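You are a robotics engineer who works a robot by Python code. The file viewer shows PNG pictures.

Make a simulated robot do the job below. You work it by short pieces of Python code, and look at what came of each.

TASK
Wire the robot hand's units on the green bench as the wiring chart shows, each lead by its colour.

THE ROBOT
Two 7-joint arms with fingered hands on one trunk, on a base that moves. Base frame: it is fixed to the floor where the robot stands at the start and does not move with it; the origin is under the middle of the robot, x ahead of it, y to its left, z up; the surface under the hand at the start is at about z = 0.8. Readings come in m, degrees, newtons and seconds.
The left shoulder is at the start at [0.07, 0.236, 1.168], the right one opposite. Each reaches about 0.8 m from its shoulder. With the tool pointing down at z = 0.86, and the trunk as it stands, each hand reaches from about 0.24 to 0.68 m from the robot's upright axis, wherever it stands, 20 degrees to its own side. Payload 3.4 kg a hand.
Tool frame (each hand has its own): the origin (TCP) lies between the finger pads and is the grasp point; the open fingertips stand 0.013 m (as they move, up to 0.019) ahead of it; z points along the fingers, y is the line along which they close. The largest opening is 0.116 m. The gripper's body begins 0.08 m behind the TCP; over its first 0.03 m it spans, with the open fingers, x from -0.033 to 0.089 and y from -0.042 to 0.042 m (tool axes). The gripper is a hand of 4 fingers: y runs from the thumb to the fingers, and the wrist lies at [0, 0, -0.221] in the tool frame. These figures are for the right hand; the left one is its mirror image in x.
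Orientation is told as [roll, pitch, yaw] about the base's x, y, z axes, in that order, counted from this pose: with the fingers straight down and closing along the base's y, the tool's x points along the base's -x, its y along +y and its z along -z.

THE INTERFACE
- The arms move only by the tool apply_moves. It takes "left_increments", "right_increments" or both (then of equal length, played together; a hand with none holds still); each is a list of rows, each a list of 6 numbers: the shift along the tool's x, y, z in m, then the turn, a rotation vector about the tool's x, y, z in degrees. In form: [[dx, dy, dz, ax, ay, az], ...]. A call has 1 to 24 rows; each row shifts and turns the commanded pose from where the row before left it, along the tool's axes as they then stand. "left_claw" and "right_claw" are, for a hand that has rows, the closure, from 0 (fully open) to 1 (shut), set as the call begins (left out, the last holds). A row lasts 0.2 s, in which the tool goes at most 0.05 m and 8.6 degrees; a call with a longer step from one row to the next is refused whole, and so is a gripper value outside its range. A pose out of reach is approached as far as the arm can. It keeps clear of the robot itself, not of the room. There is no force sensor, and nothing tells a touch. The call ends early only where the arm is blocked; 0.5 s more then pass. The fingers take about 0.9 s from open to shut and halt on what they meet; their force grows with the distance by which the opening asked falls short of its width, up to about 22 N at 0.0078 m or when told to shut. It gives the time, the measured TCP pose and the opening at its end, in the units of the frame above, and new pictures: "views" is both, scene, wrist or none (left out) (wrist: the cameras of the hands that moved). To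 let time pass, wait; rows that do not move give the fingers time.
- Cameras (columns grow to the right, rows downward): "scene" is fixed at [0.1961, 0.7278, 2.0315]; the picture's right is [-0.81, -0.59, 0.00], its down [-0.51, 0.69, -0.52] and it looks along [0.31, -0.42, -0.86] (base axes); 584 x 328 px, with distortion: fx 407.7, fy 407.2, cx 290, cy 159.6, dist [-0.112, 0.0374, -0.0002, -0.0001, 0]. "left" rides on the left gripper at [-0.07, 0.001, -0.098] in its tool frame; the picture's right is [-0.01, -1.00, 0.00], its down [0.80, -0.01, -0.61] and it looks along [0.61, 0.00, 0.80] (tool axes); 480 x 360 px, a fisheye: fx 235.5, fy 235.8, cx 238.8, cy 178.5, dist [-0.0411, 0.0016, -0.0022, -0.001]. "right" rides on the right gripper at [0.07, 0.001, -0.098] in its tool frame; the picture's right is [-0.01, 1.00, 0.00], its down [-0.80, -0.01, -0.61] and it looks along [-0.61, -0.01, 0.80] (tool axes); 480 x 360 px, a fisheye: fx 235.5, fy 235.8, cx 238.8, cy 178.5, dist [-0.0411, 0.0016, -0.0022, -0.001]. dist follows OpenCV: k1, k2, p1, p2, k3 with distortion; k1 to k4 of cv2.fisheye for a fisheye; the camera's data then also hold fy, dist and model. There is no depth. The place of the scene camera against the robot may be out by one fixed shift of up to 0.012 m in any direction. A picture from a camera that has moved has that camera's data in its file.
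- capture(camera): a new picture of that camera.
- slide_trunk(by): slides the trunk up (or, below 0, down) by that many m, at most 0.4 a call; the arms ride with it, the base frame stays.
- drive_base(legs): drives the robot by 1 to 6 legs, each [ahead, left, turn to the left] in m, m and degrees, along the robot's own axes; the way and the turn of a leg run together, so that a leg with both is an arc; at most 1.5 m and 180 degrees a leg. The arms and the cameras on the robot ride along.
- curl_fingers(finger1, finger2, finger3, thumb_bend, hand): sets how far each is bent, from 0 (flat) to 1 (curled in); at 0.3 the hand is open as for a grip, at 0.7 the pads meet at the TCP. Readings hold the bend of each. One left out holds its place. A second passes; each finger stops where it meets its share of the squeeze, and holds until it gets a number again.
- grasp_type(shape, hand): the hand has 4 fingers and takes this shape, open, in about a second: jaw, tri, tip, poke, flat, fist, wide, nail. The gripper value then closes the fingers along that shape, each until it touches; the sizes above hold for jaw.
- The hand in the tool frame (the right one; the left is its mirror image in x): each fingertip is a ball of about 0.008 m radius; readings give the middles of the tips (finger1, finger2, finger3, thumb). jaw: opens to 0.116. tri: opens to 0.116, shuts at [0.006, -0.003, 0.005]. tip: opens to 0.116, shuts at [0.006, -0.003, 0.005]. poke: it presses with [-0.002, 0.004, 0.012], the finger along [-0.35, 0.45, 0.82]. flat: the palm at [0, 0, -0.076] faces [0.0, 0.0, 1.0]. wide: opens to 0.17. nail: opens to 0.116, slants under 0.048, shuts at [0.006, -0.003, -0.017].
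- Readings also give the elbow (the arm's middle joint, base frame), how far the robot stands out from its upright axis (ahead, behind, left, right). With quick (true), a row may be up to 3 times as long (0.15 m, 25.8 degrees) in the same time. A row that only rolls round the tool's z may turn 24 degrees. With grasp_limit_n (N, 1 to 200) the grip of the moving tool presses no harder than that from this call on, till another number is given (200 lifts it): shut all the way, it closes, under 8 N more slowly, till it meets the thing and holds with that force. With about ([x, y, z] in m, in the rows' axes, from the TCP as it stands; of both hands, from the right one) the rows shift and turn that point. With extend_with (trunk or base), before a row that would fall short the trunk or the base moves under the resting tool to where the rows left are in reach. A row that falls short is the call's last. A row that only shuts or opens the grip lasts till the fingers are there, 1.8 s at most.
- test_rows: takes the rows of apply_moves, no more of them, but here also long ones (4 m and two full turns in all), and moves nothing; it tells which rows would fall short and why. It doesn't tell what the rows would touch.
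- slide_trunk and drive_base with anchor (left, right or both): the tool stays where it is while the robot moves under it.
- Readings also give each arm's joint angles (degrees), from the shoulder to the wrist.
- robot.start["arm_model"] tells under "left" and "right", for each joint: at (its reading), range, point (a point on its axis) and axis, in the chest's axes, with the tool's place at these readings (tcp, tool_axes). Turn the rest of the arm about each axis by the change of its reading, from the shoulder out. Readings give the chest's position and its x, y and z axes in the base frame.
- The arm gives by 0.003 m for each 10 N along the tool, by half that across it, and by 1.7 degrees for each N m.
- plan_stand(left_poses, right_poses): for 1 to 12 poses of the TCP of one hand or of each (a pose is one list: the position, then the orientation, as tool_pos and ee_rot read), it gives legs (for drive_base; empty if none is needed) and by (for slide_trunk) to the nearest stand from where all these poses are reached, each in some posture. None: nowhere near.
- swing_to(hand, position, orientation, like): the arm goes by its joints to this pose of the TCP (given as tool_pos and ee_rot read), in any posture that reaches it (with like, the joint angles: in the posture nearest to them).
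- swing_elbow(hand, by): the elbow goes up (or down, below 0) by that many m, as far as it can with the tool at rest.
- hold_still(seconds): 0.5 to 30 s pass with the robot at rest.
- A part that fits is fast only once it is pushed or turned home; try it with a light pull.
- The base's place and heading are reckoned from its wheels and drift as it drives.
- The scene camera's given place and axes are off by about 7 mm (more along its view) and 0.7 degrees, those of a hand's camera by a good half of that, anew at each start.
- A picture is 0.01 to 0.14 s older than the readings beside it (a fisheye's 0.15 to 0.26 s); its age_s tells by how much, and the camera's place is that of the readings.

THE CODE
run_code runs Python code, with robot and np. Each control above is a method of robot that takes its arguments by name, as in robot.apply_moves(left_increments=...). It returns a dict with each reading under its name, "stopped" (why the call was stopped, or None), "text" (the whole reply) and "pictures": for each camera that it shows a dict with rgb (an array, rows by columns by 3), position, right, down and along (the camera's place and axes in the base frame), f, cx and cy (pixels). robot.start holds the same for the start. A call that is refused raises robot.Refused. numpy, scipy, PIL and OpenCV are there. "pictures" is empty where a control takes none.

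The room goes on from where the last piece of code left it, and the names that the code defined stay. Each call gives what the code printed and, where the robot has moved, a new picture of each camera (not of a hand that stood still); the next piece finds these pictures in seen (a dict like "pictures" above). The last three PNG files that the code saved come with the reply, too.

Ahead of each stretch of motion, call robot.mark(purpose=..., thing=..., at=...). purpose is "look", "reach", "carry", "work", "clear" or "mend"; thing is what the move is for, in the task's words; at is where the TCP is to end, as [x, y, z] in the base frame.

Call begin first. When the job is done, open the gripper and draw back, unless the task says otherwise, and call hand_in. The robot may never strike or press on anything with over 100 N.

Request:
begin()

```text
The code runs in /workdir/runs/start0.
clock: 0.0
left_tool_pos: [0.448, 0.2882, 1.1547]
left_ee_rot: [-0.1, 0.1, 0.1]
left_grip_width: 0.1161
left_shape: jaw
left_bend: [0.3, 0.3, 0.3, 0.3]
left_fingertips: [[-0.0191, 0.066, 0.0054], [0.0192, 0.0661, 0.005], [0.0194, -0.0659, 0.0047], [-0.0198, -0.0657, 0.0047]]
left_joint angles: [113.2, 57.2, -82.4, 95.4, 106.3, -115.3, 132.8]
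left_elbow: [0.2267, 0.4499, 1.2395]
right_tool_pos: [0.477, -0.1032, 1.0859]
right_ee_rot: [0.0, 0.0, 0.0]
right_grip_width: 0.1156
right_shape: jaw
right_bend: [0.3, 0.3, 0.3, 0.3]
right_fingertips: [[0.019, 0.0657, 0.0053], [-0.0188, 0.0661, 0.0055], [-0.0192, -0.0663, 0.0049], [0.0191, -0.0662, 0.0039]]
right_joint angles: [89.7, 27.1, -64.6, 90.9, -90.0, 115.2, 153.7]
right_elbow: [0.328, -0.3367, 1.1783]
trunk travel left (down, up): [-0.675, 0.265]
robot x, y, heading: [-0.0013, 0.0016, -0.0]
stands out: [0.544, 0.263, 0.519, 0.411]
chest position: [0.0031, -0.0006, 1.1675]
chest axes: [[1.0, 0.0, -0.0029], [0.0, 1.0, -0.0007], [0.0029, 0.0007, 1.0]]
at 0 s; pictures: scene, right, left
```

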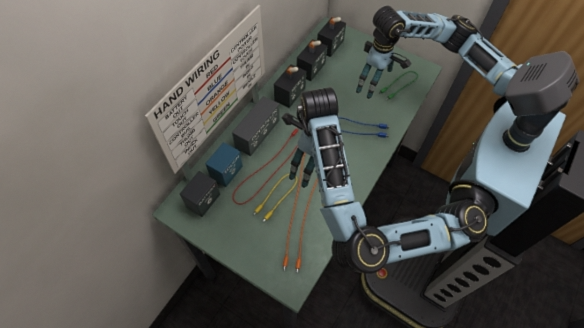

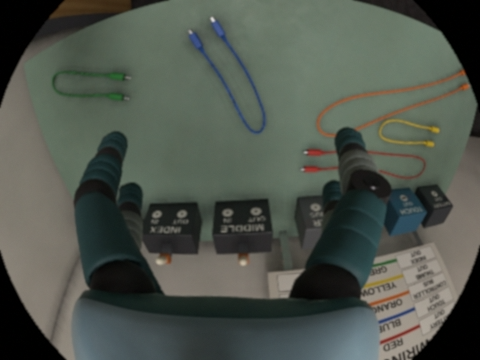

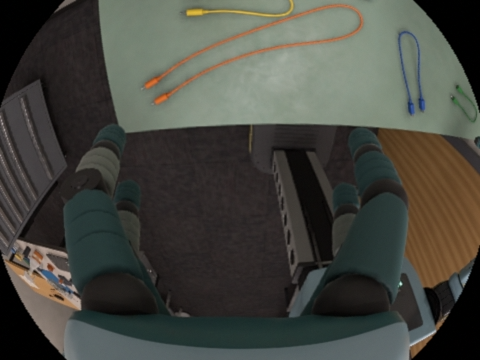

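```python
import numpy as np, cv2, os
from PIL import Image
print(os.getcwd())
print(robot.start.keys())
P=robot.start['pictures']
for k,v in P.items():
    print(k,{a:(b if a!='rgb' else b.shape) for a,b in v.items()})
def save(img,name,s=3,box=None):
    if box is not None:
        x0,y0,x1,y1=box; img=img[y0:y1,x0:x1]
    im=cv2.resize(img,None,fx=s,fy=s,interpolation=cv2.INTER_CUBIC)
    Image.fromarray(im).save(name)
save(P['scene']['rgb'],'a.png',7,(135,0,290,185))
save(P['right']['rgb'][::-1,::-1],'b.png',3)
save(P['scene']['rgb'],'c.png',4,(140,0,460,320))
print(robot.start['arm_model'])
```

```text
/workdir/runs/start0
dict_keys(['stopped', 'text', 'clock', 'left_tool_pos', 'left_ee_rot', 'left_grip_width', 'left_shape', 'left_bend', 'left_fingertips', 'left_joint angles', 'left_elbow', 'right_tool_pos', 'right_ee_rot', 'right_grip_width', 'right_shape', 'right_bend', 'right_fingertips', 'right_joint angles', 'right_elbow', 'trunk travel left (down, up)', 'robot x, y, heading', 'stands out', 'chest position', 'chest axes', 'pictures', 'arm_model'])
scene {'position': array([0.1961, 0.7278, 2.0315]), 'right': array([-0.8061, -0.5918,  0.    ]), 'down': array([-0.5065,  0.69  , -0.5171]), 'along': array([ 0.306 , -0.4168, -0.8559]), 'f': 407.7, 'cx': 290.0, 'cy': 159.6, 'fy': 407.2, 'dist': array([-1.12e-01,  3.74e-02, -2.00e-04, -1.00e-04,  0.00e+00]), 'model': 'radial', 'age_s': 0.07, 'rgb': (328, 584, 3)}
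right {'position': array([ 0.4052, -0.1029,  1.1835]), 'right': array([8.4e-03, 1.0e+00, 2.0e-04]), 'down': array([ 0.7953, -0.0068,  0.6062]), 'along': array([ 0.6062, -0.0049, -0.7953]), 'f': 235.5, 'cx': 238.8, 'cy': 178.5, 'fy': 235.8, 'dist': array([-0.0411,  0.0016, -0.0022, -0.001 ]), 'model': 'fisheye', 'age_s': 0.242, 'rgb': (360, 480, 3)}
left {'position': array([0.5189, 0.2894, 1.2503]), 'right': array([ 9.200e-03, -9.999e-01,  3.000e-04]), 'down': array([-0.7946, -0.0071,  0.607 ]), 'along': array([-0.607 , -0.0058, -0.7947]), 'f': 235.5, 'cx': 238.8, 'cy': 178.5, 'fy': 235.8, 'dist': array([-0.0411,  0.0016, -0.0022, -0.001 ]), 'model': 'fisheye', 'age_s': 0.205, 'rgb': (360, 480, 3)}
{'left': {'at': [113.2, 57.18, -82.4, 95.35, 106.31, -115.25, 132.78], 'range': [[-66.0, 170.0], [-23.0, 147.0], [-147.0, 147.0], [2.0, 144.0], [-164.0, 164.0], [-115.0, 115.0], [-172.0, 172.0]], 'point': [[0.0666, 0.1684, 0.0004], [0.0666, 0.2353, 0.0004], [0.1074, 0.3042, 0.0181], [0.2231, 0.4497, 0.0724], [0.3035, 0.4126, 0.1214], [0.4403, 0.286, 0.2101], [0.4405, 0.286, 0.1551]], 'axis': [[0.0, -1.0, -0.0007], [-0.3967, -0.0006, 0.9179], [-0.4976, -0.8402, -0.2156], [0.4953, -0.0711, -0.8658], [-0.6626, 0.6137, -0.4294], [-0.6783, -0.7348, -0.0034], [-0.0046, -0.0004, 1.0]], 'slides': [False, False, False, False, False, False, False], 'tcp': [0.4413, 0.2861, -0.0114], 'tool_axes': [[-1.0, -0.0012, -0.0046], [-0.0012, 1.0, 0.0004], [0.0046, 0.0004, -1.0]]}, 'right': {'at': [89.73, 27.09, -64.65, 90.89, -89.97, 115.18, 153.74], 'range': [[-66.0, 170.0], [-23.0, 147.0], [-147.0, 147.0], [2.0, 144.0], [-164.0, 164.0], [-115.0, 115.0], [-172.0, 172.0]], 'point': [[0.0666, -0.17, 0.0002], [0.0666, -0.2369, 0.0001], [0.1396, -0.2742, 0.0], [0.3219, -0.3384, 0.0119], [0.3863, -0.2723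, 0.0536], [0.4685, -0.1048, 0.1419], [0.4688, -0.1048, 0.0869]], 'axis': [[0.0, -1.0, -0.0007], [-0.0018, 0.0007, -1.0], [0.8903, -0.4554, -0.0019], [-0.1934, -0.3818, 0.9038], [0.3984, 0.8113, 0.4279], [-0.8967, 0.4426, -0.0042], [0.005, 0.0006, -1.0]], 'slides': [False, False, False, False, False, False, False], 'tcp': [0.4696, -0.1047, -0.0795], 'tool_axes': [[-1.0, 0.0001, -0.005], [0.0001, 1.0, 0.0006], [0.005, 0.0006, -1.0]]}}
at 0 s; pictures: a.png, b.png, c.png
```

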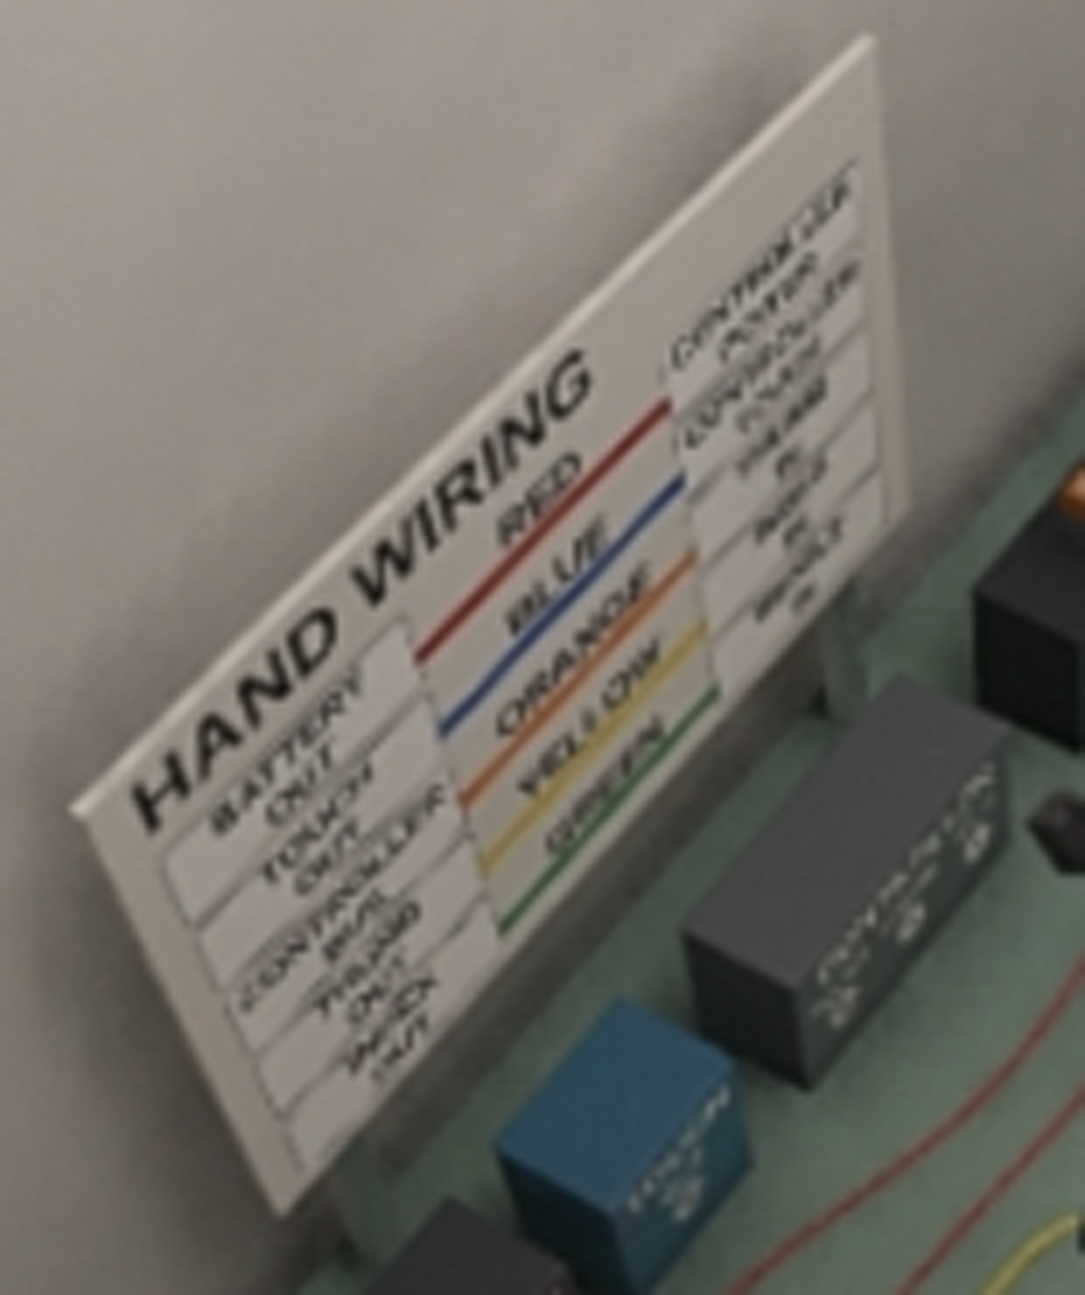

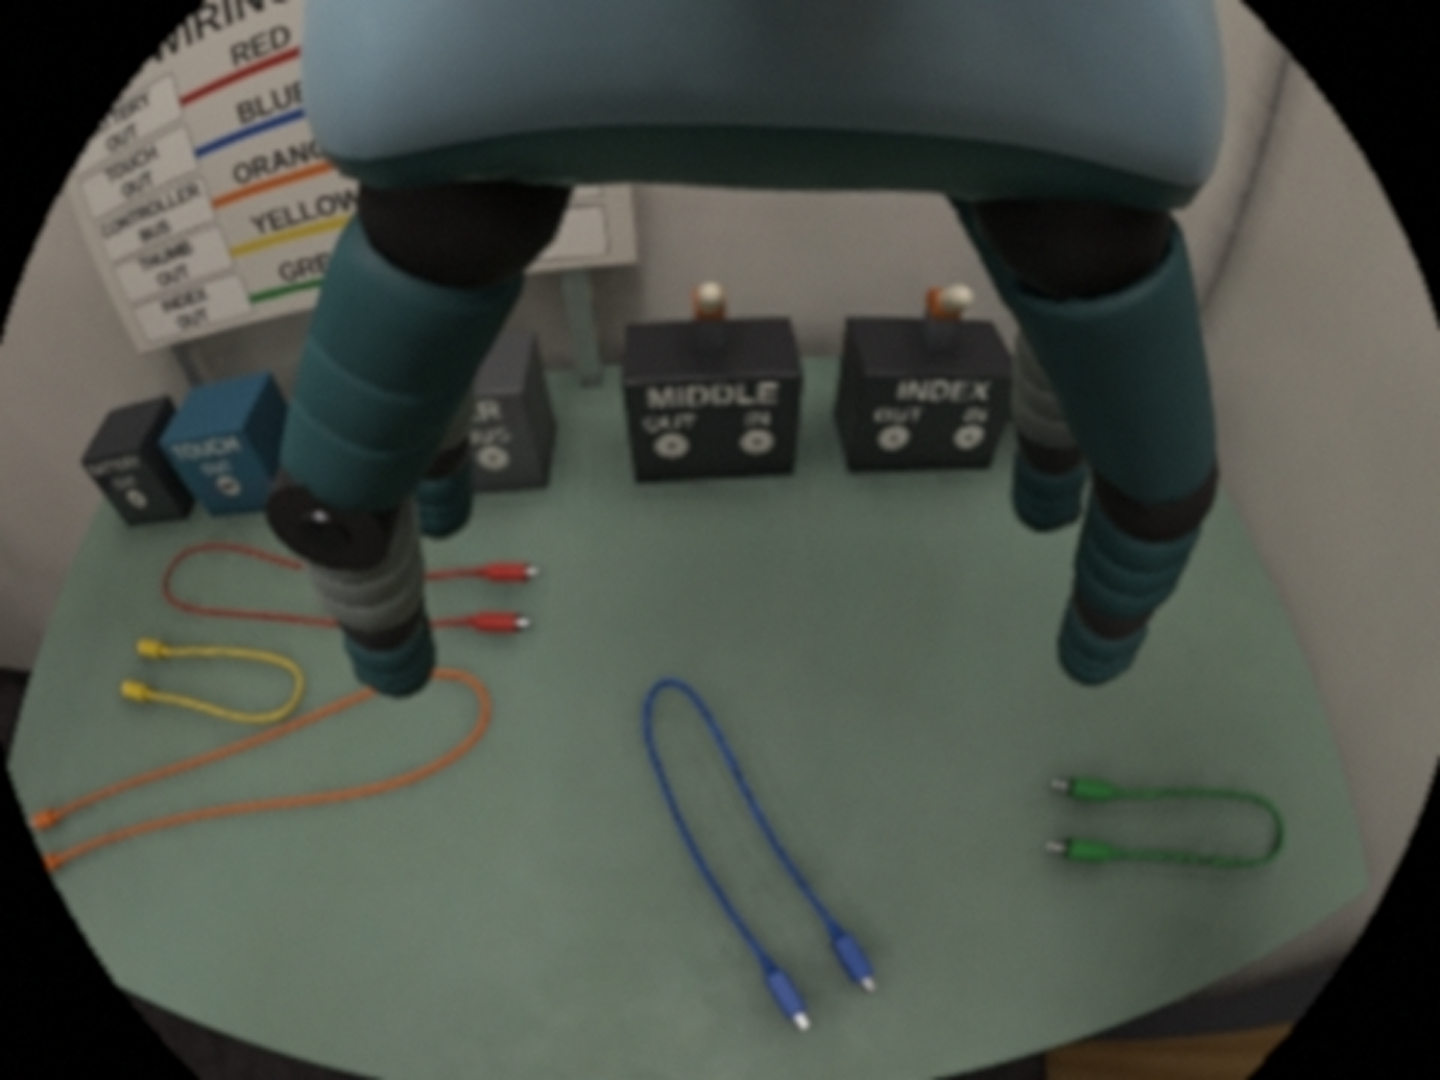

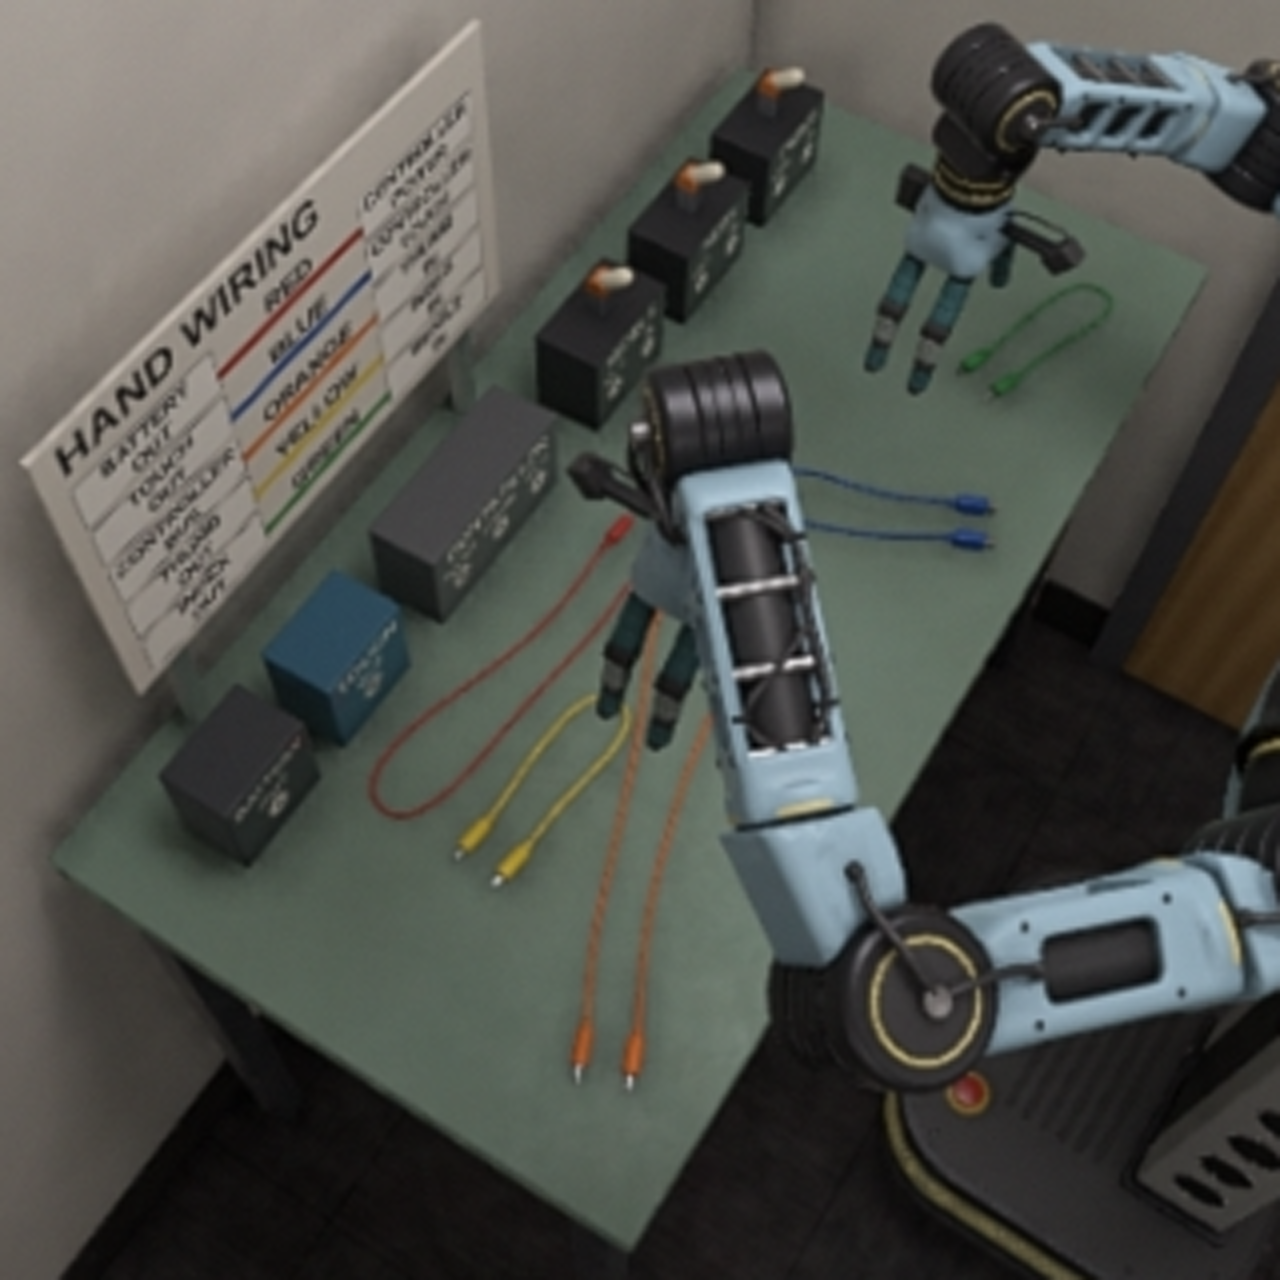

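```python
import time
from scipy.spatial.transform import Rotation as Rot
def K(c): return np.array([[c['f'],0,c['cx']],[0,c['fy'],c['cy']],[0,0,1.]])
def Rc(c): return np.stack([c['right'],c['down'],c['along']],1)
def ray(c,uv):
    uv=np.array(uv,float).reshape(-1,1,2)
    if c['model']=='fisheye':
        xd=(uv[:,0,0]-c['cx'])/c['f']; yd=(uv[:,0,1]-c['cy'])/c['fy']
        rd=np.hypot(xd,yd)+1e-12; th=rd.copy(); k=c['dist']
        for _ in range(20):
            f=th*(1+k[0]*th**2+k[1]*th**4+k[2]*th**6+k[3]*th**8)-rd
            df=1+3*k[0]*th**2+5*k[1]*th**4+7*k[2]*th**6+9*k[3]*th**8
            th-=f/df
        d=np.stack([np.sin(th)*xd/rd,np.sin(th)*yd/rd,np.cos(th)],1)
    else:
        n=cv2.undistortPoints(uv,K(c),np.array(c['dist']))[:,0]
        d=np.c_[n,np.ones(len(n))]; d/=np.linalg.norm(d,axis=1)[:,None]
    return d@Rc(c).T
def proj(c,X):
    X=np.array(X,float).reshape(-1,3); p=(X-c['position'])@Rc(c)
    if c['model']=='fisheye':
        r=np.hypot(p[:,0],p[:,1])+1e-12; th=np.arctan2(r,p[:,2]); k=c['dist']
        rd=th*(1+k[0]*th**2+k[1]*th**4+k[2]*th**6+k[3]*th**8)
        return np.stack([c['cx']+c['f']*rd*p[:,0]/r,c['cy']+c['fy']*rd*p[:,1]/r],1)
    return cv2.projectPoints(p,np.zeros(3),np.zeros(3),K(c),np.array(c['dist']))[0][:,0]
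def onplane(c,uv,val,ax=2):
    d=ray(c,uv); t=(val-c['position'][ax])/d[:,ax]
    return c['position']+d*t[:,None]
def tri(obs):
    A=np.zeros((3,3));b=np.zeros(3)
    for c,uv in obs:
        d=ray(c,uv)[0]; M=np.eye(3)-np.outer(d,d); A+=M;b+=M@c['position']
    X=np.linalg.solve(A,b)
    return X,[np.round(proj(c,X)[0]-np.array(uv),1) for c,uv in obs]
def avg(cam,n=8):
    L=[]
    for i in range(n):
        r=robot.capture(camera=cam); p=r['pictures'][cam]; L.append(p['rgb'].astype(float))
    p=dict(p); p['rgb']=np.clip(np.mean(L,0)+.5,0,255).astype(np.uint8); p['r']={k:v for k,v in r.items() if k not in('pictures',)}
    return p
t=time.time()
S0=avg('scene');R0=avg('right');L0=avg('left')
print(time.time()-t, R0['r']['clock'] if 'clock' in R0['r'] else R0['r'])
def ortho(c,xr,yr,z,res=0.001):
    # top view; up = +x, left=+y
    xs=np.arange(xr[1],xr[0],-res); ys=np.arange(yr[1],yr[0],-res)
    Y,X=np.meshgrid(ys,xs); uv=proj(c,np.stack([X.ravel(),Y.ravel(),np.full(X.size,z)],1)).astype(np.float32)
    im=cv2.remap(c['rgb'],uv[:,0].reshape(X.shape),uv[:,1].reshape(X.shape),cv2.INTER_CUBIC)
    return im
def grid(im,xr,yr,res,step=0.05):
    im=im.copy()
    for x in np.arange(np.ceil(xr[0]/step)*step,xr[1],step):
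        v=int(round((xr[1]-x)/res)); ov=im.copy(); cv2.line(ov,(0,v),(im.shape[1],v),(255,255,255),1); im=cv2.addWeighted(im,.75,ov,.25,0); cv2.putText(im,'%.2f'%x,(2,v-2),0,.4,(255,255,0),1)
    for y in np.arange(np.ceil(yr[0]/step)*step,yr[1],step):
        u=int(round((yr[1]-y)/res)); ov=im.copy(); cv2.line(ov,(u,0),(u,im.shape[0]),(255,255,255),1); im=cv2.addWeighted(im,.75,ov,.25,0); cv2.putText(im,'%.2f'%y,(u-15,12),0,.4,(255,255,0),1)
    return im
xr=(0.2,0.95);yr=(-0.7,0.7)
for n,c in (('a',S0),('b',R0),('c',L0)):
    Image.fromarray(grid(ortho(c,xr,yr,0.8),xr,yr,0.001)).save(n+'.png')
```

```text
11.227649450302124 {'stopped': None, 'text': 'taken', 'taken': ''}
at 0 s; pictures: a.png, b.png, c.png
```

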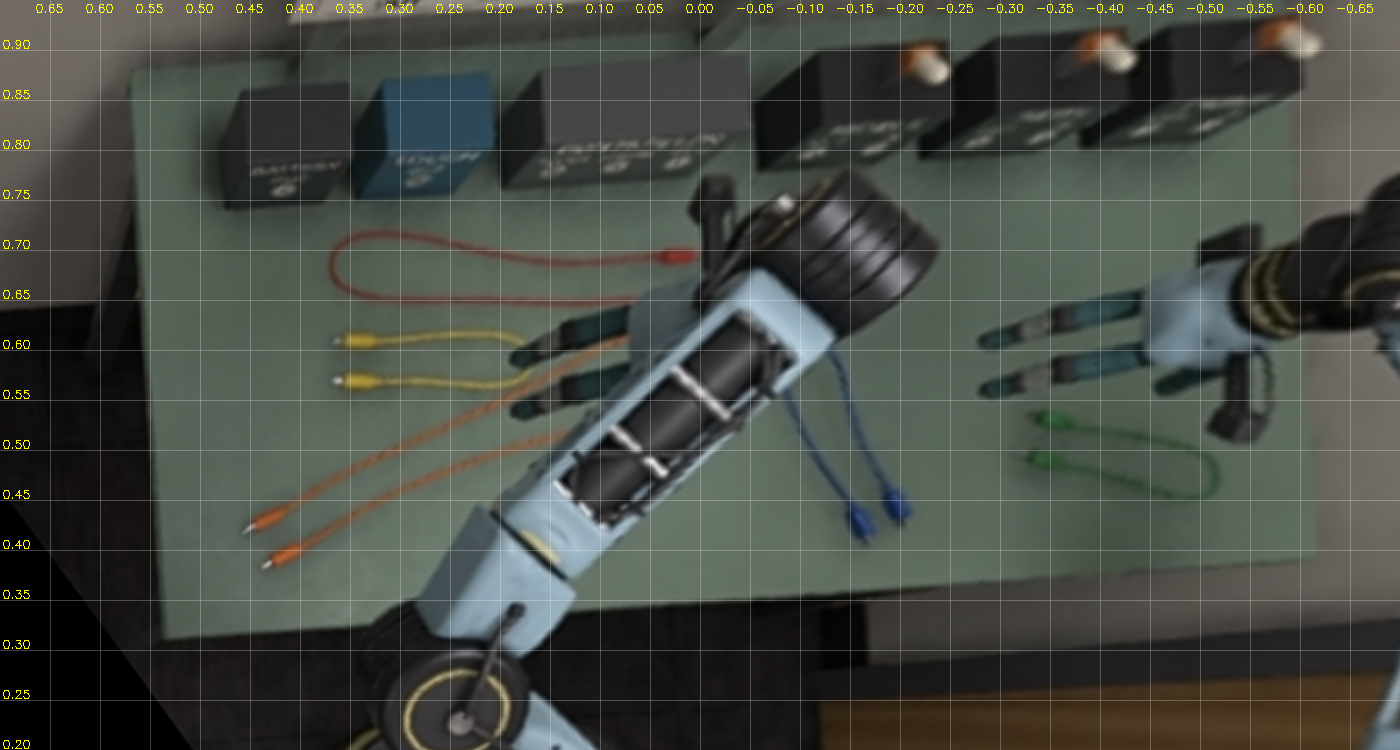

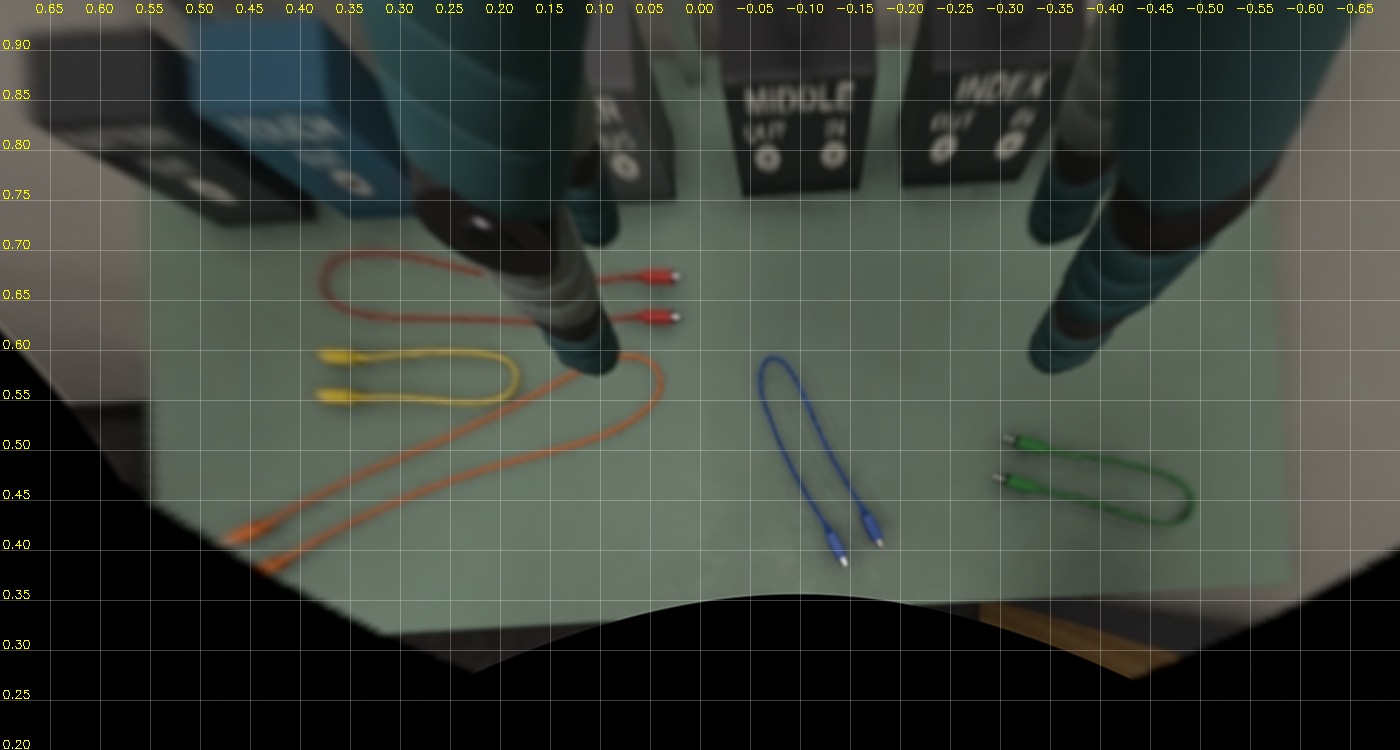

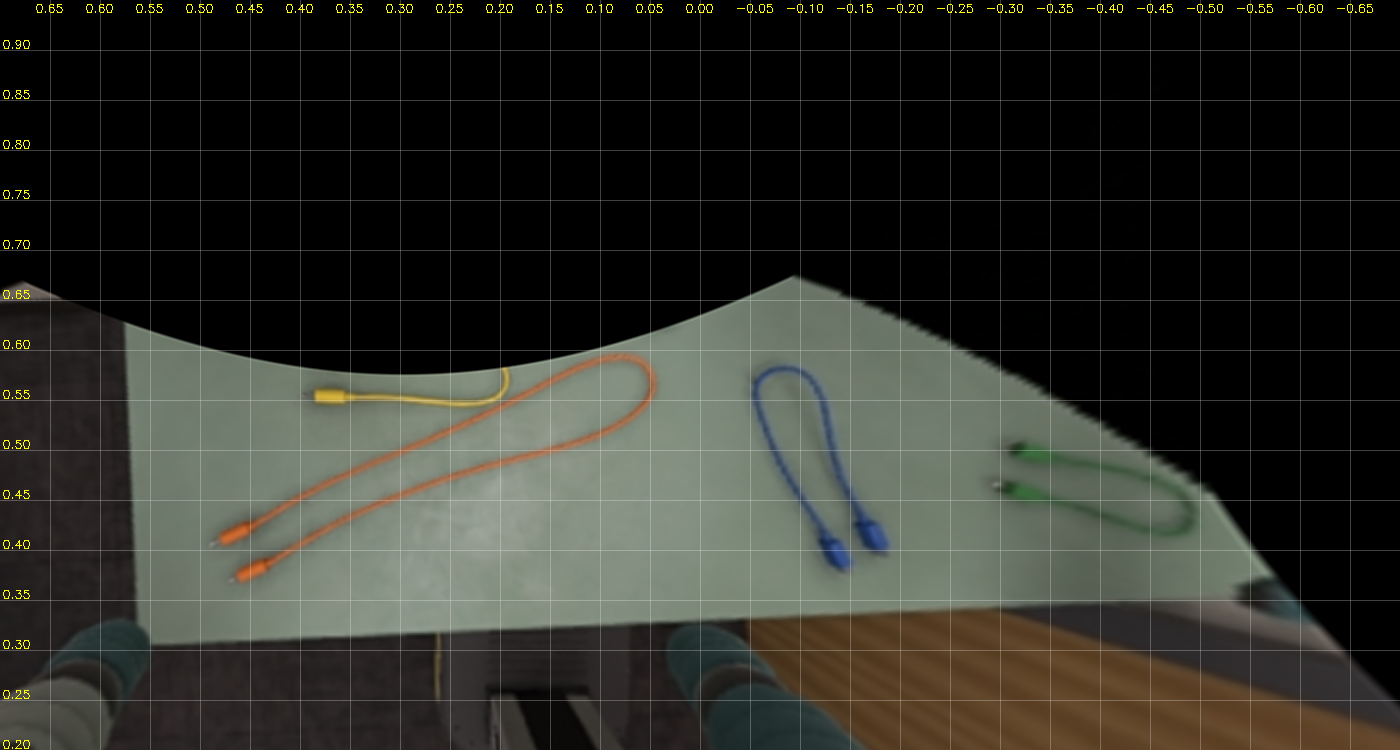

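```python
def show(c,name,box=None,s=4,pts=None,flip=False,ticks=True,gain=1.0):
    img=c['rgb']; H,W=img.shape[:2]
    if box is None: box=(0,0,W,H)
    x0,y0,x1,y1=box
    im=cv2.resize(np.clip(img[y0:y1,x0:x1]*gain,0,255).astype(np.uint8),None,fx=s,fy=s,interpolation=cv2.INTER_CUBIC)
    h,w=im.shape[:2]
    def T(u,v):
        a,b=(u-x0+.5)*s-.5,(v-y0+.5)*s-.5
        return (w-1-a,h-1-b) if flip else (a,b)
    if flip: im=np.ascontiguousarray(im[::-1,::-1])
    if ticks:
        st=10 if s>=5 else 20
        for u in range((x0+st-1)//st*st,x1,st):
            a,_=T(u,0); cv2.line(im,(int(a),0),(int(a),8),(255,255,0),1); cv2.putText(im,str(u),(int(a)-12,20),0,.38,(255,255,0),1)
        for v in range((y0+st-1)//st*st,y1,st):
            _,b=T(0,v); cv2.line(im,(0,int(b)),(8,int(b)),(255,255,0),1); cv2.putText(im,str(v),(10,int(b)+4),0,.38,(255,255,0),1)
    if pts is not None:
        for p in np.array(pts).reshape(-1,2):
            a,b=T(*p); cv2.drawMarker(im,(int(round(a)),int(round(b))),(255,0,255),cv2.MARKER_CROSS,9,1)
    Image.fromarray(im).save(name)
show(S0,'a.png',(170,10,360,140),7,gain=1.5)
show(S0,'b.png',(145,90,315,230),7,gain=1.5)
show(R0,'c.png',(130,140,460,280),4,gain=1.5)
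```

```text
at 0 s; pictures: a.png, b.png, c.png
```

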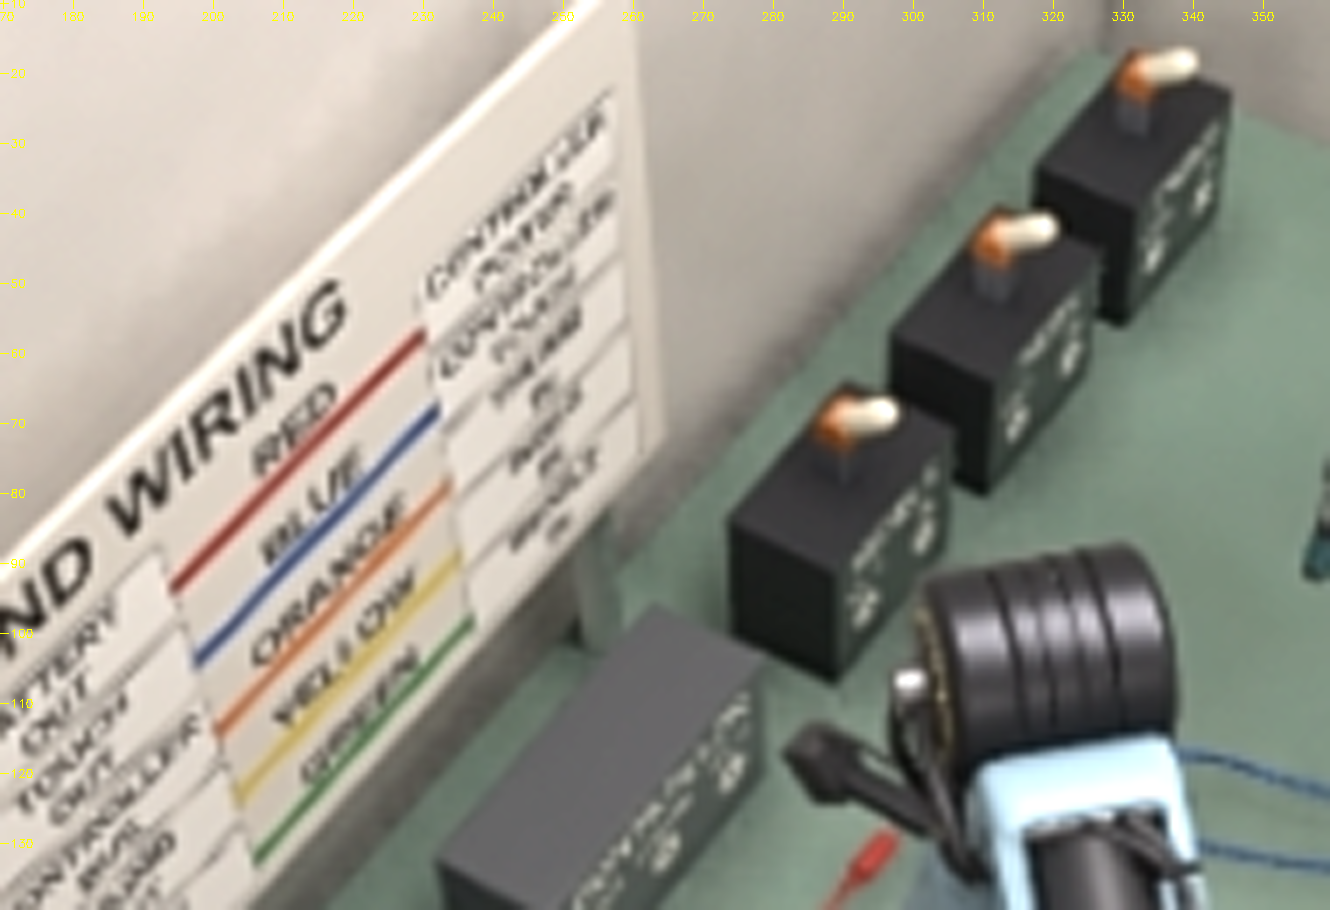

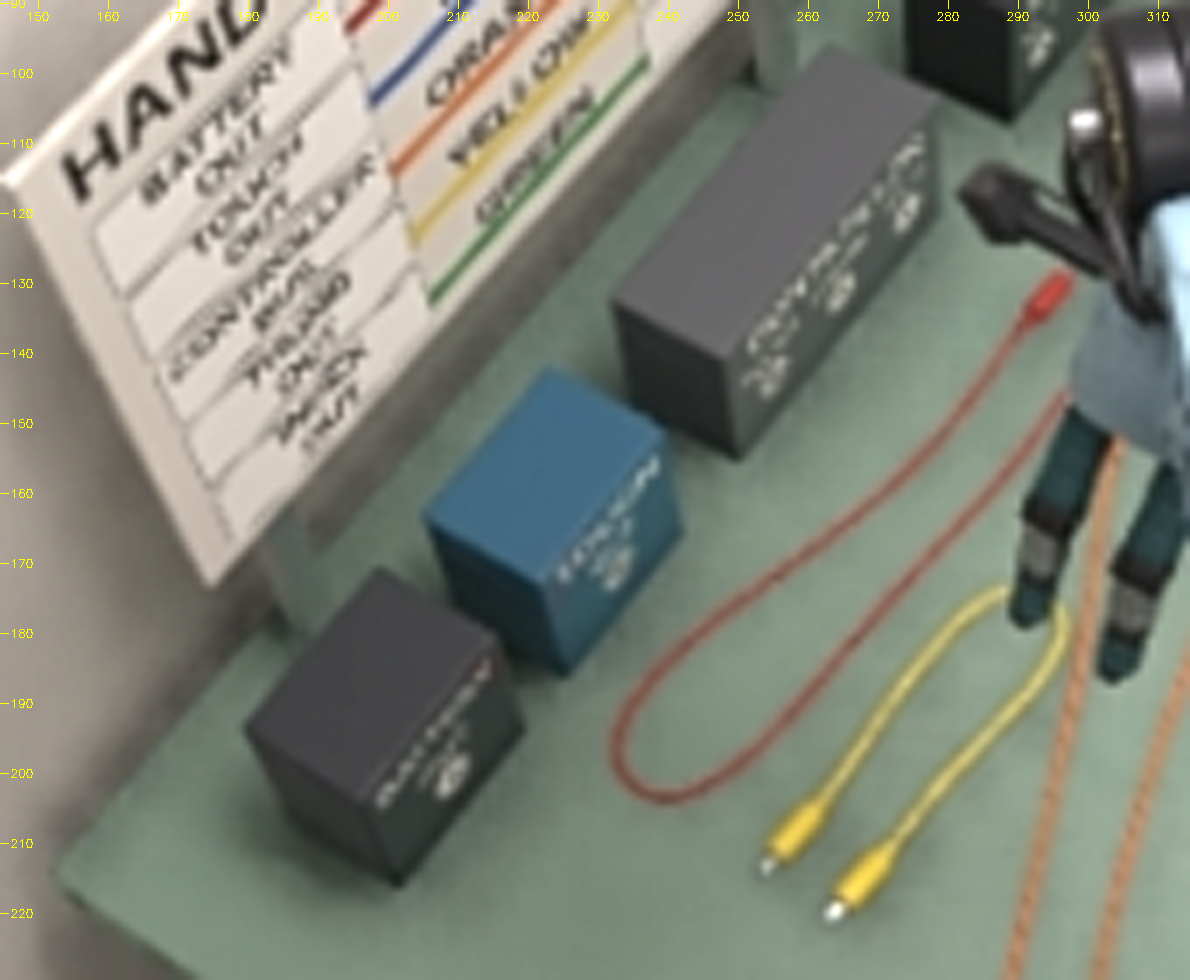

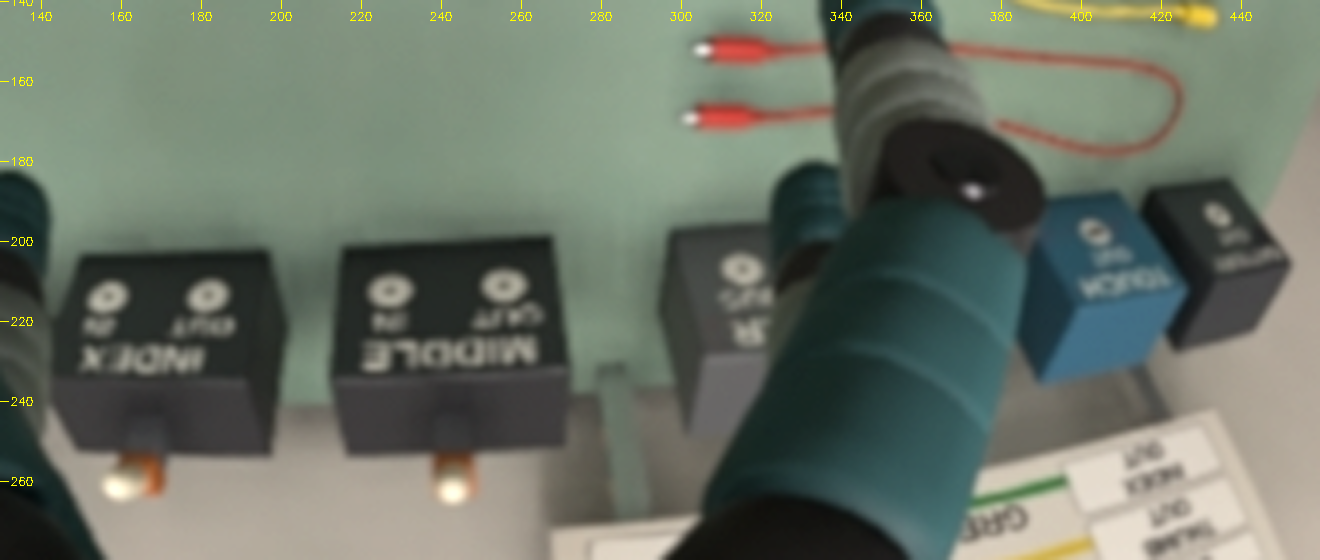

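```python
def px(box,s,a,b): return (box[0]+(a+.5)/s-.5, box[1]+(b+.5)/s-.5)
A=lambda a,b:px((170,10),7,a,b); B=lambda a,b:px((145,90),7,a,b); C=lambda a,b:px((130,140),4,a,b)
cor={
'midOUT':(A(862,603),C(504,286)),'midIN':(A(925,530),C(390,291)),
'idxOUT':(A(1017,422),C(208,296)),'idxIN':(A(1071,352),C(107,297)),
'bus':(B(905,213),C(742,269)),'touchOUT':(B(617,569),C(1095,232)),'batOUT':(B(452,774),C(1216,215)),
'midBL':(A(836,684),C(553,237)),'idxBL':(A(985,497),C(269,251)),
'midTL':(A(836,560),C(569,367)),'idxTL':(A(988,380),C(246,378)),
'batBL':(B(398,886),C(1228,179)),'touchBL':(B(565,678),C(1118,192)),'batTL':(B(363,797),C(1290,262)),'touchTL':(B(537,581),C(1187,287)),
'midtip':(A(884,411),C(453,490)),'idxtip':(A(1045,228),C(119,485)),
'red1':(B(1048,299),C(727,117)),
}
for k,(s,r) in cor.items():
    X,e=tri([(S0,s),(R0,r)]); print(k,X.round(4),e)
show(L0,'a.png',(120,0,480,140),4)
show(R0,'b.png',(30,0,480,160),3)
show(S0,'c.png',(240,60,440,300),5)
```

```text
midOUT [ 0.7688 -0.0756  0.8399] [array([0.9, 3.3]), array([-2.5,  5.5])]
midIN [ 0.7718 -0.1368  0.8401] [array([0.7, 3.4]), array([-2.8,  5.4])]
idxOUT [ 0.7839 -0.2409  0.8309] [array([0.2, 3. ]), array([-2.8,  4.2])]
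idxIN [ 0.7929 -0.3078  0.8256] [array([-0.2,  3.1]), array([-3.3,  4.1])]
bus [0.757  0.0549 0.8415] [array([1.2, 2.8]), array([-1.8,  4.8])]
touchOUT [0.7404 0.3022 0.8418] [array([1.5, 2.4]), array([-1. ,  3.6])]
batOUT [0.7329 0.4293 0.8406] [array([1.5, 2.2]), array([-0.8,  3. ])]
midBL [ 0.7636 -0.0458  0.8064] [array([1.1, 2.9]), array([-2. ,  4.9])]
idxBL [ 0.7804 -0.2088  0.7984] [array([0.5, 3. ]), array([-2.5,  4.6])]
midTL [ 0.7661 -0.0479  0.9004] [array([0.9, 3.8]), array([-3.2,  6.4])]
idxTL [ 0.7876 -0.2119  0.886 ] [array([-0.,  3.]), array([-3.2,  4.4])]
batBL [0.7319 0.4778 0.8032] [array([1.5, 2. ]), array([-0.6,  2.7])]
touchBL [0.7392 0.3494 0.8048] [array([1.5, 2.2]), array([-0.8,  3.2])]
batTL [0.7308 0.4756 0.8969] [array([1.6, 2.4]), array([-0.9,  3.1])]
touchTL [0.7378 0.3502 0.9004] [array([1.6, 2.7]), array([-1.2,  3.9])]
midtip [ 0.7809 -0.1045  0.9571] [array([0.1, 3.1]), array([-3.3,  4.8])]
idxtip [ 0.7981 -0.2723  0.9486] [array([-0.7,  2.6]), array([-3.4,  3.1])]
red1 [0.6762 0.0381 0.8148] [array([1.6, 2.5]), array([-1.3,  5.2])]
at 0 s; pictures: a.png, b.png, c.png
```

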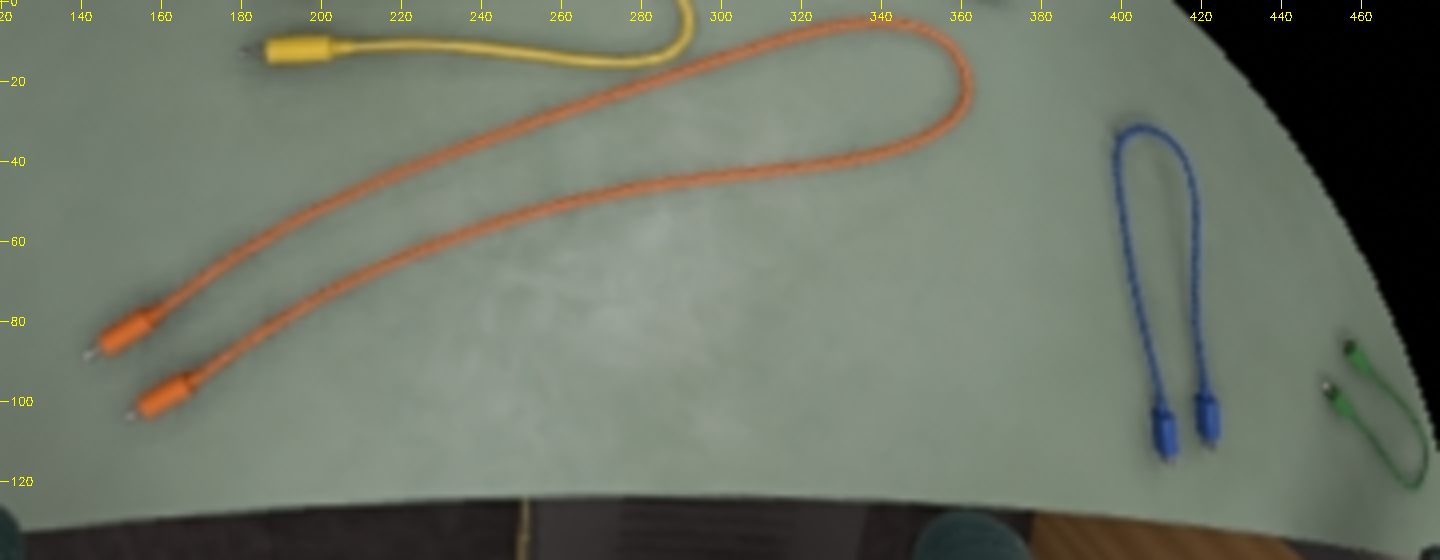

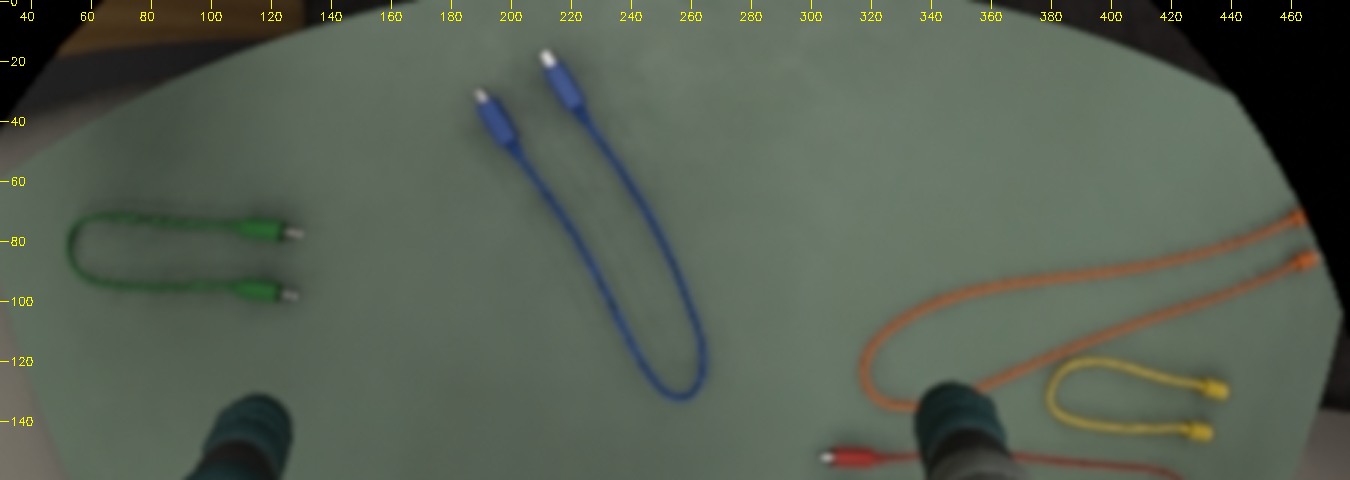

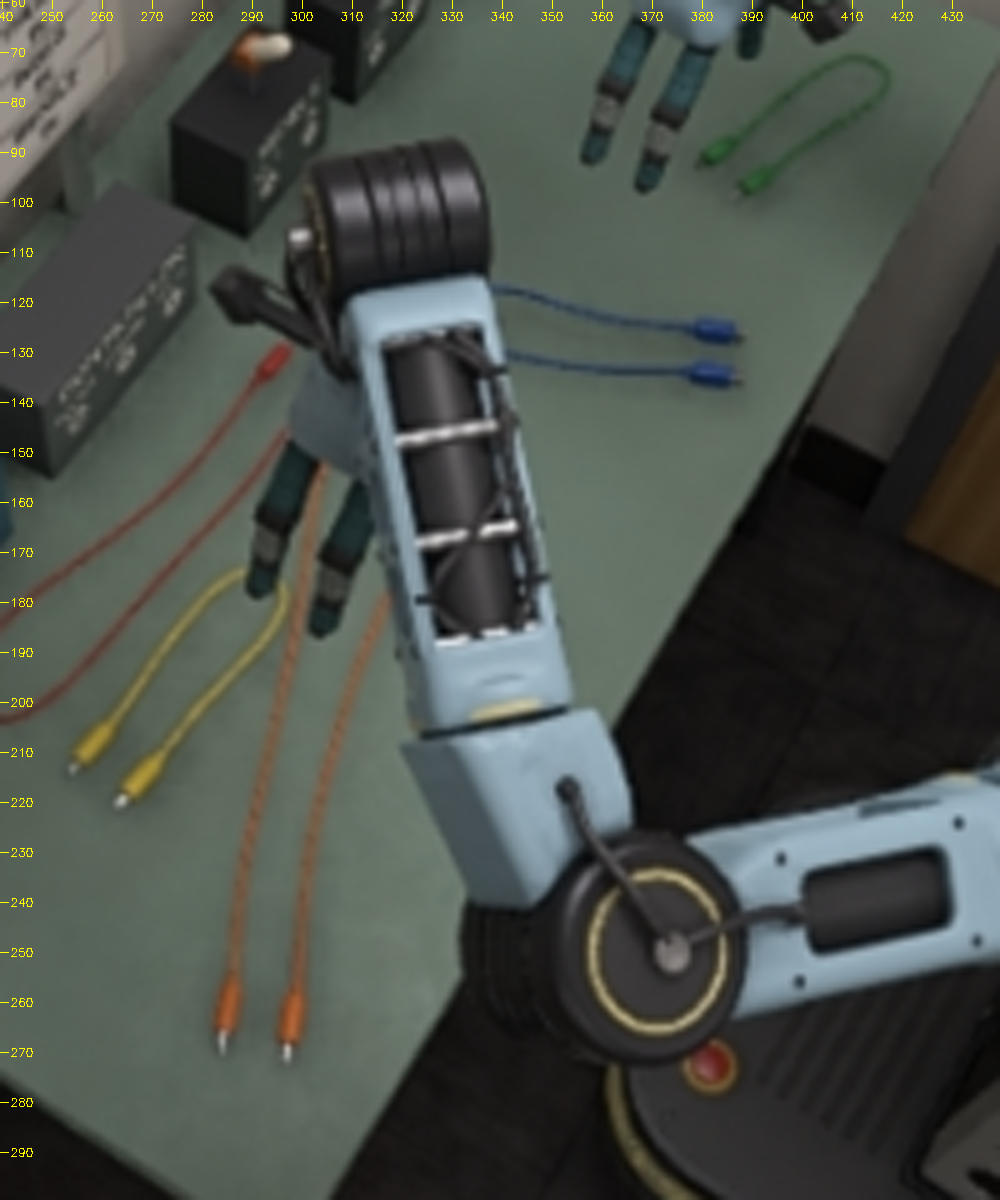

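```python
from scipy.optimize import least_squares
La=lambda a,b:px((120,0),4,a,b); Rb=lambda a,b:px((30,0),3,a,b); Sc=lambda a,b:px((240,60),5,a,b)
obs={k:{'S':v[0],'R':v[1]} for k,v in cor.items()}
obs.update({
'yel2':{'S':B(861,880),'L':La(298,49),'R':Rb(1214,389)},
'yel1':{'S':B(797,832),'R':Rb(1198,431)},
'or1':{'S':Sc(228,1008),'L':La(125,333)},
'or2':{'S':Sc(292,1018),'L':La(165,396)},
'bl1':{'S':Sc(712,374),'L':La(1165,432),'R':Rb(564,86)},
'bl2':{'S':Sc(712,331),'L':La(1208,417),'R':Rb(497,122)},
'gr1':{'S':Sc(720,151),'L':La(1356,356),'R':Rb(258,292)},
'gr2':{'S':Sc(757,180),'L':La(1338,399),'R':Rb(261,230)},
})
def pert(c,p):
    c=dict(c); R=Rot.from_rotvec(p[3:6]).as_matrix(); c['position']=c['position']+p[:3]
    for k in('right','down','along'): c[k]=R@c[k]
    return c
names=list(obs); cams={'S':S0,'R':R0,'L':L0}
X0=np.array([tri([(cams[c],u) for c,u in obs[n].items()])[0] for n in names])
plugs=['red1','yel1','yel2','or1','or2','bl1','bl2','gr1','gr2']; socks=['midOUT','midIN','idxOUT','idxIN','bus','touchOUT','batOUT']
bots=['midBL','idxBL','batBL','touchBL']
def res(p):
    cs={k:pert(cams[k],p[6*i:6*i+6]) for i,k in enumerate('SRL')}; zt,zs=p[18:20]; X=p[20:].reshape(-1,3); r=[]
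    for n,x in zip(names,X):
        for c,u in obs[n].items(): r+=list((proj(cs[c],x)[0]-u)/0.4)
        if n in plugs: r.append((x[2]-zt-0.0065)/0.0005)
        if n in bots: r.append((x[2]-zt)/0.0005)
        if n in socks: r.append((x[2]-zs)/0.0005)
    r+=list(p[:3]/0.008)+list(p[3:6]/np.radians(.5))
    for i in(1,2): r+=list(p[6*i:6*i+3]/0.0025)+list(p[6*i+3:6*i+6]/np.radians(.35))
    return np.array(r)
sol=least_squares(res,np.r_[np.zeros(18),0.8,0.84,X0.ravel()])
p=sol.x; print(sol.cost,p[18:20])
for i in range(3): print(p[6*i:6*i+3].round(4),np.degrees(p[6*i+3:6*i+6]).round(2))
W=dict(zip(names,p[20:].reshape(-1,3)))
for n in names: print(n,W[n].round(4))
SP=p[:6].copy(); S1=pert(S0,SP); R1=pert(R0,p[6:12]); L1=pert(L0,p[12:18]); ZT=p[18]; ZS=p[19]
for n,u in dict(c1=B(768,382),c2=B(838,294),t1=A(1152,256),t2=A(1202,192)).items(): print(n,onplane(S1,u,ZS).round(4))
for n,u in dict(FL=(297.5,313),BL=B(53,873),BR=A(1095,50),FR=(441,66.5)).items(): print(n,onplane(S1,u,ZT).round(4))
print('red2',onplane(R1,C(740,50),ZT+.0065))
print('wall floor',onplane(S1,[Sc(885,455),Sc(805,425),Sc(880,505),(470,200)],0.0))
```

```text
21.15098007504215 [0.8013511  0.83832326]
[0.0012 0.0138 0.0015] [ 0.37  0.41 -0.65]
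[-0.0003  0.0013  0.0032] [ 0.3  -0.23  0.05]
[ 0.0002 -0.0027 -0.0033] [-0.31 -0.23  0.53]
midOUT [ 0.7604 -0.0668  0.8383]
midIN [ 0.7628 -0.1275  0.8384]
idxOUT [ 0.7674 -0.2267  0.8383]
idxIN [ 0.771  -0.2877  0.8383]
bus [0.7521 0.0636 0.8383]
touchOUT [0.738  0.3139 0.8384]
batOUT [0.7308 0.4423 0.8384]
midBL [ 0.7585 -0.0374  0.8014]
idxBL [ 0.768  -0.1974  0.8013]
midTL [ 0.7577 -0.0391  0.8979]
idxTL [ 0.7717 -0.1988  0.8917]
batBL [0.7297 0.4914 0.8014]
touchBL [0.737  0.3619 0.8014]
batTL [0.7283 0.4884 0.8965]
touchTL [0.7349 0.362  0.8986]
midtip [ 0.7693 -0.0956  0.9586]
idxtip [ 0.7757 -0.2541  0.9584]
red1 [0.6729 0.0471 0.8078]
yel2 [0.5544 0.3638 0.8078]
yel1 [0.5937 0.3617 0.8078]
or1 [0.419  0.4545 0.8079]
or2 [0.3837 0.4368 0.8079]
bl1 [ 0.4066 -0.1318  0.8079]
bl2 [ 0.4245 -0.1672  0.808 ]
gr1 [ 0.5063 -0.3239  0.8078]
gr2 [ 0.468  -0.3139  0.8077]
c1 [[0.7446 0.1877 0.8383]]
c2 [[0.7487 0.1252 0.8383]]
t1 [[ 0.7763 -0.3829  0.8383]]
t2 [[ 0.7812 -0.447   0.8383]]
FL [[0.2997 0.5572 0.8014]]
BL [[0.8664 0.5835 0.8014]]
BR [[ 0.9246 -0.556   0.8014]]
FR [[ 0.3719 -0.5849  0.8014]]
red2 [[0.6329407  0.04676898 0.8078511 ]]
wall floor [[ 0.32011601 -0.72720222  0.        ]
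 [ 0.41841934 -0.70843893  0.        ]
 [ 0.29376768 -0.66118937  0.        ]
 [-0.0767621  -0.61191885  0.        ]]
at 0 s; pictures: none, as the robot has not moved
```

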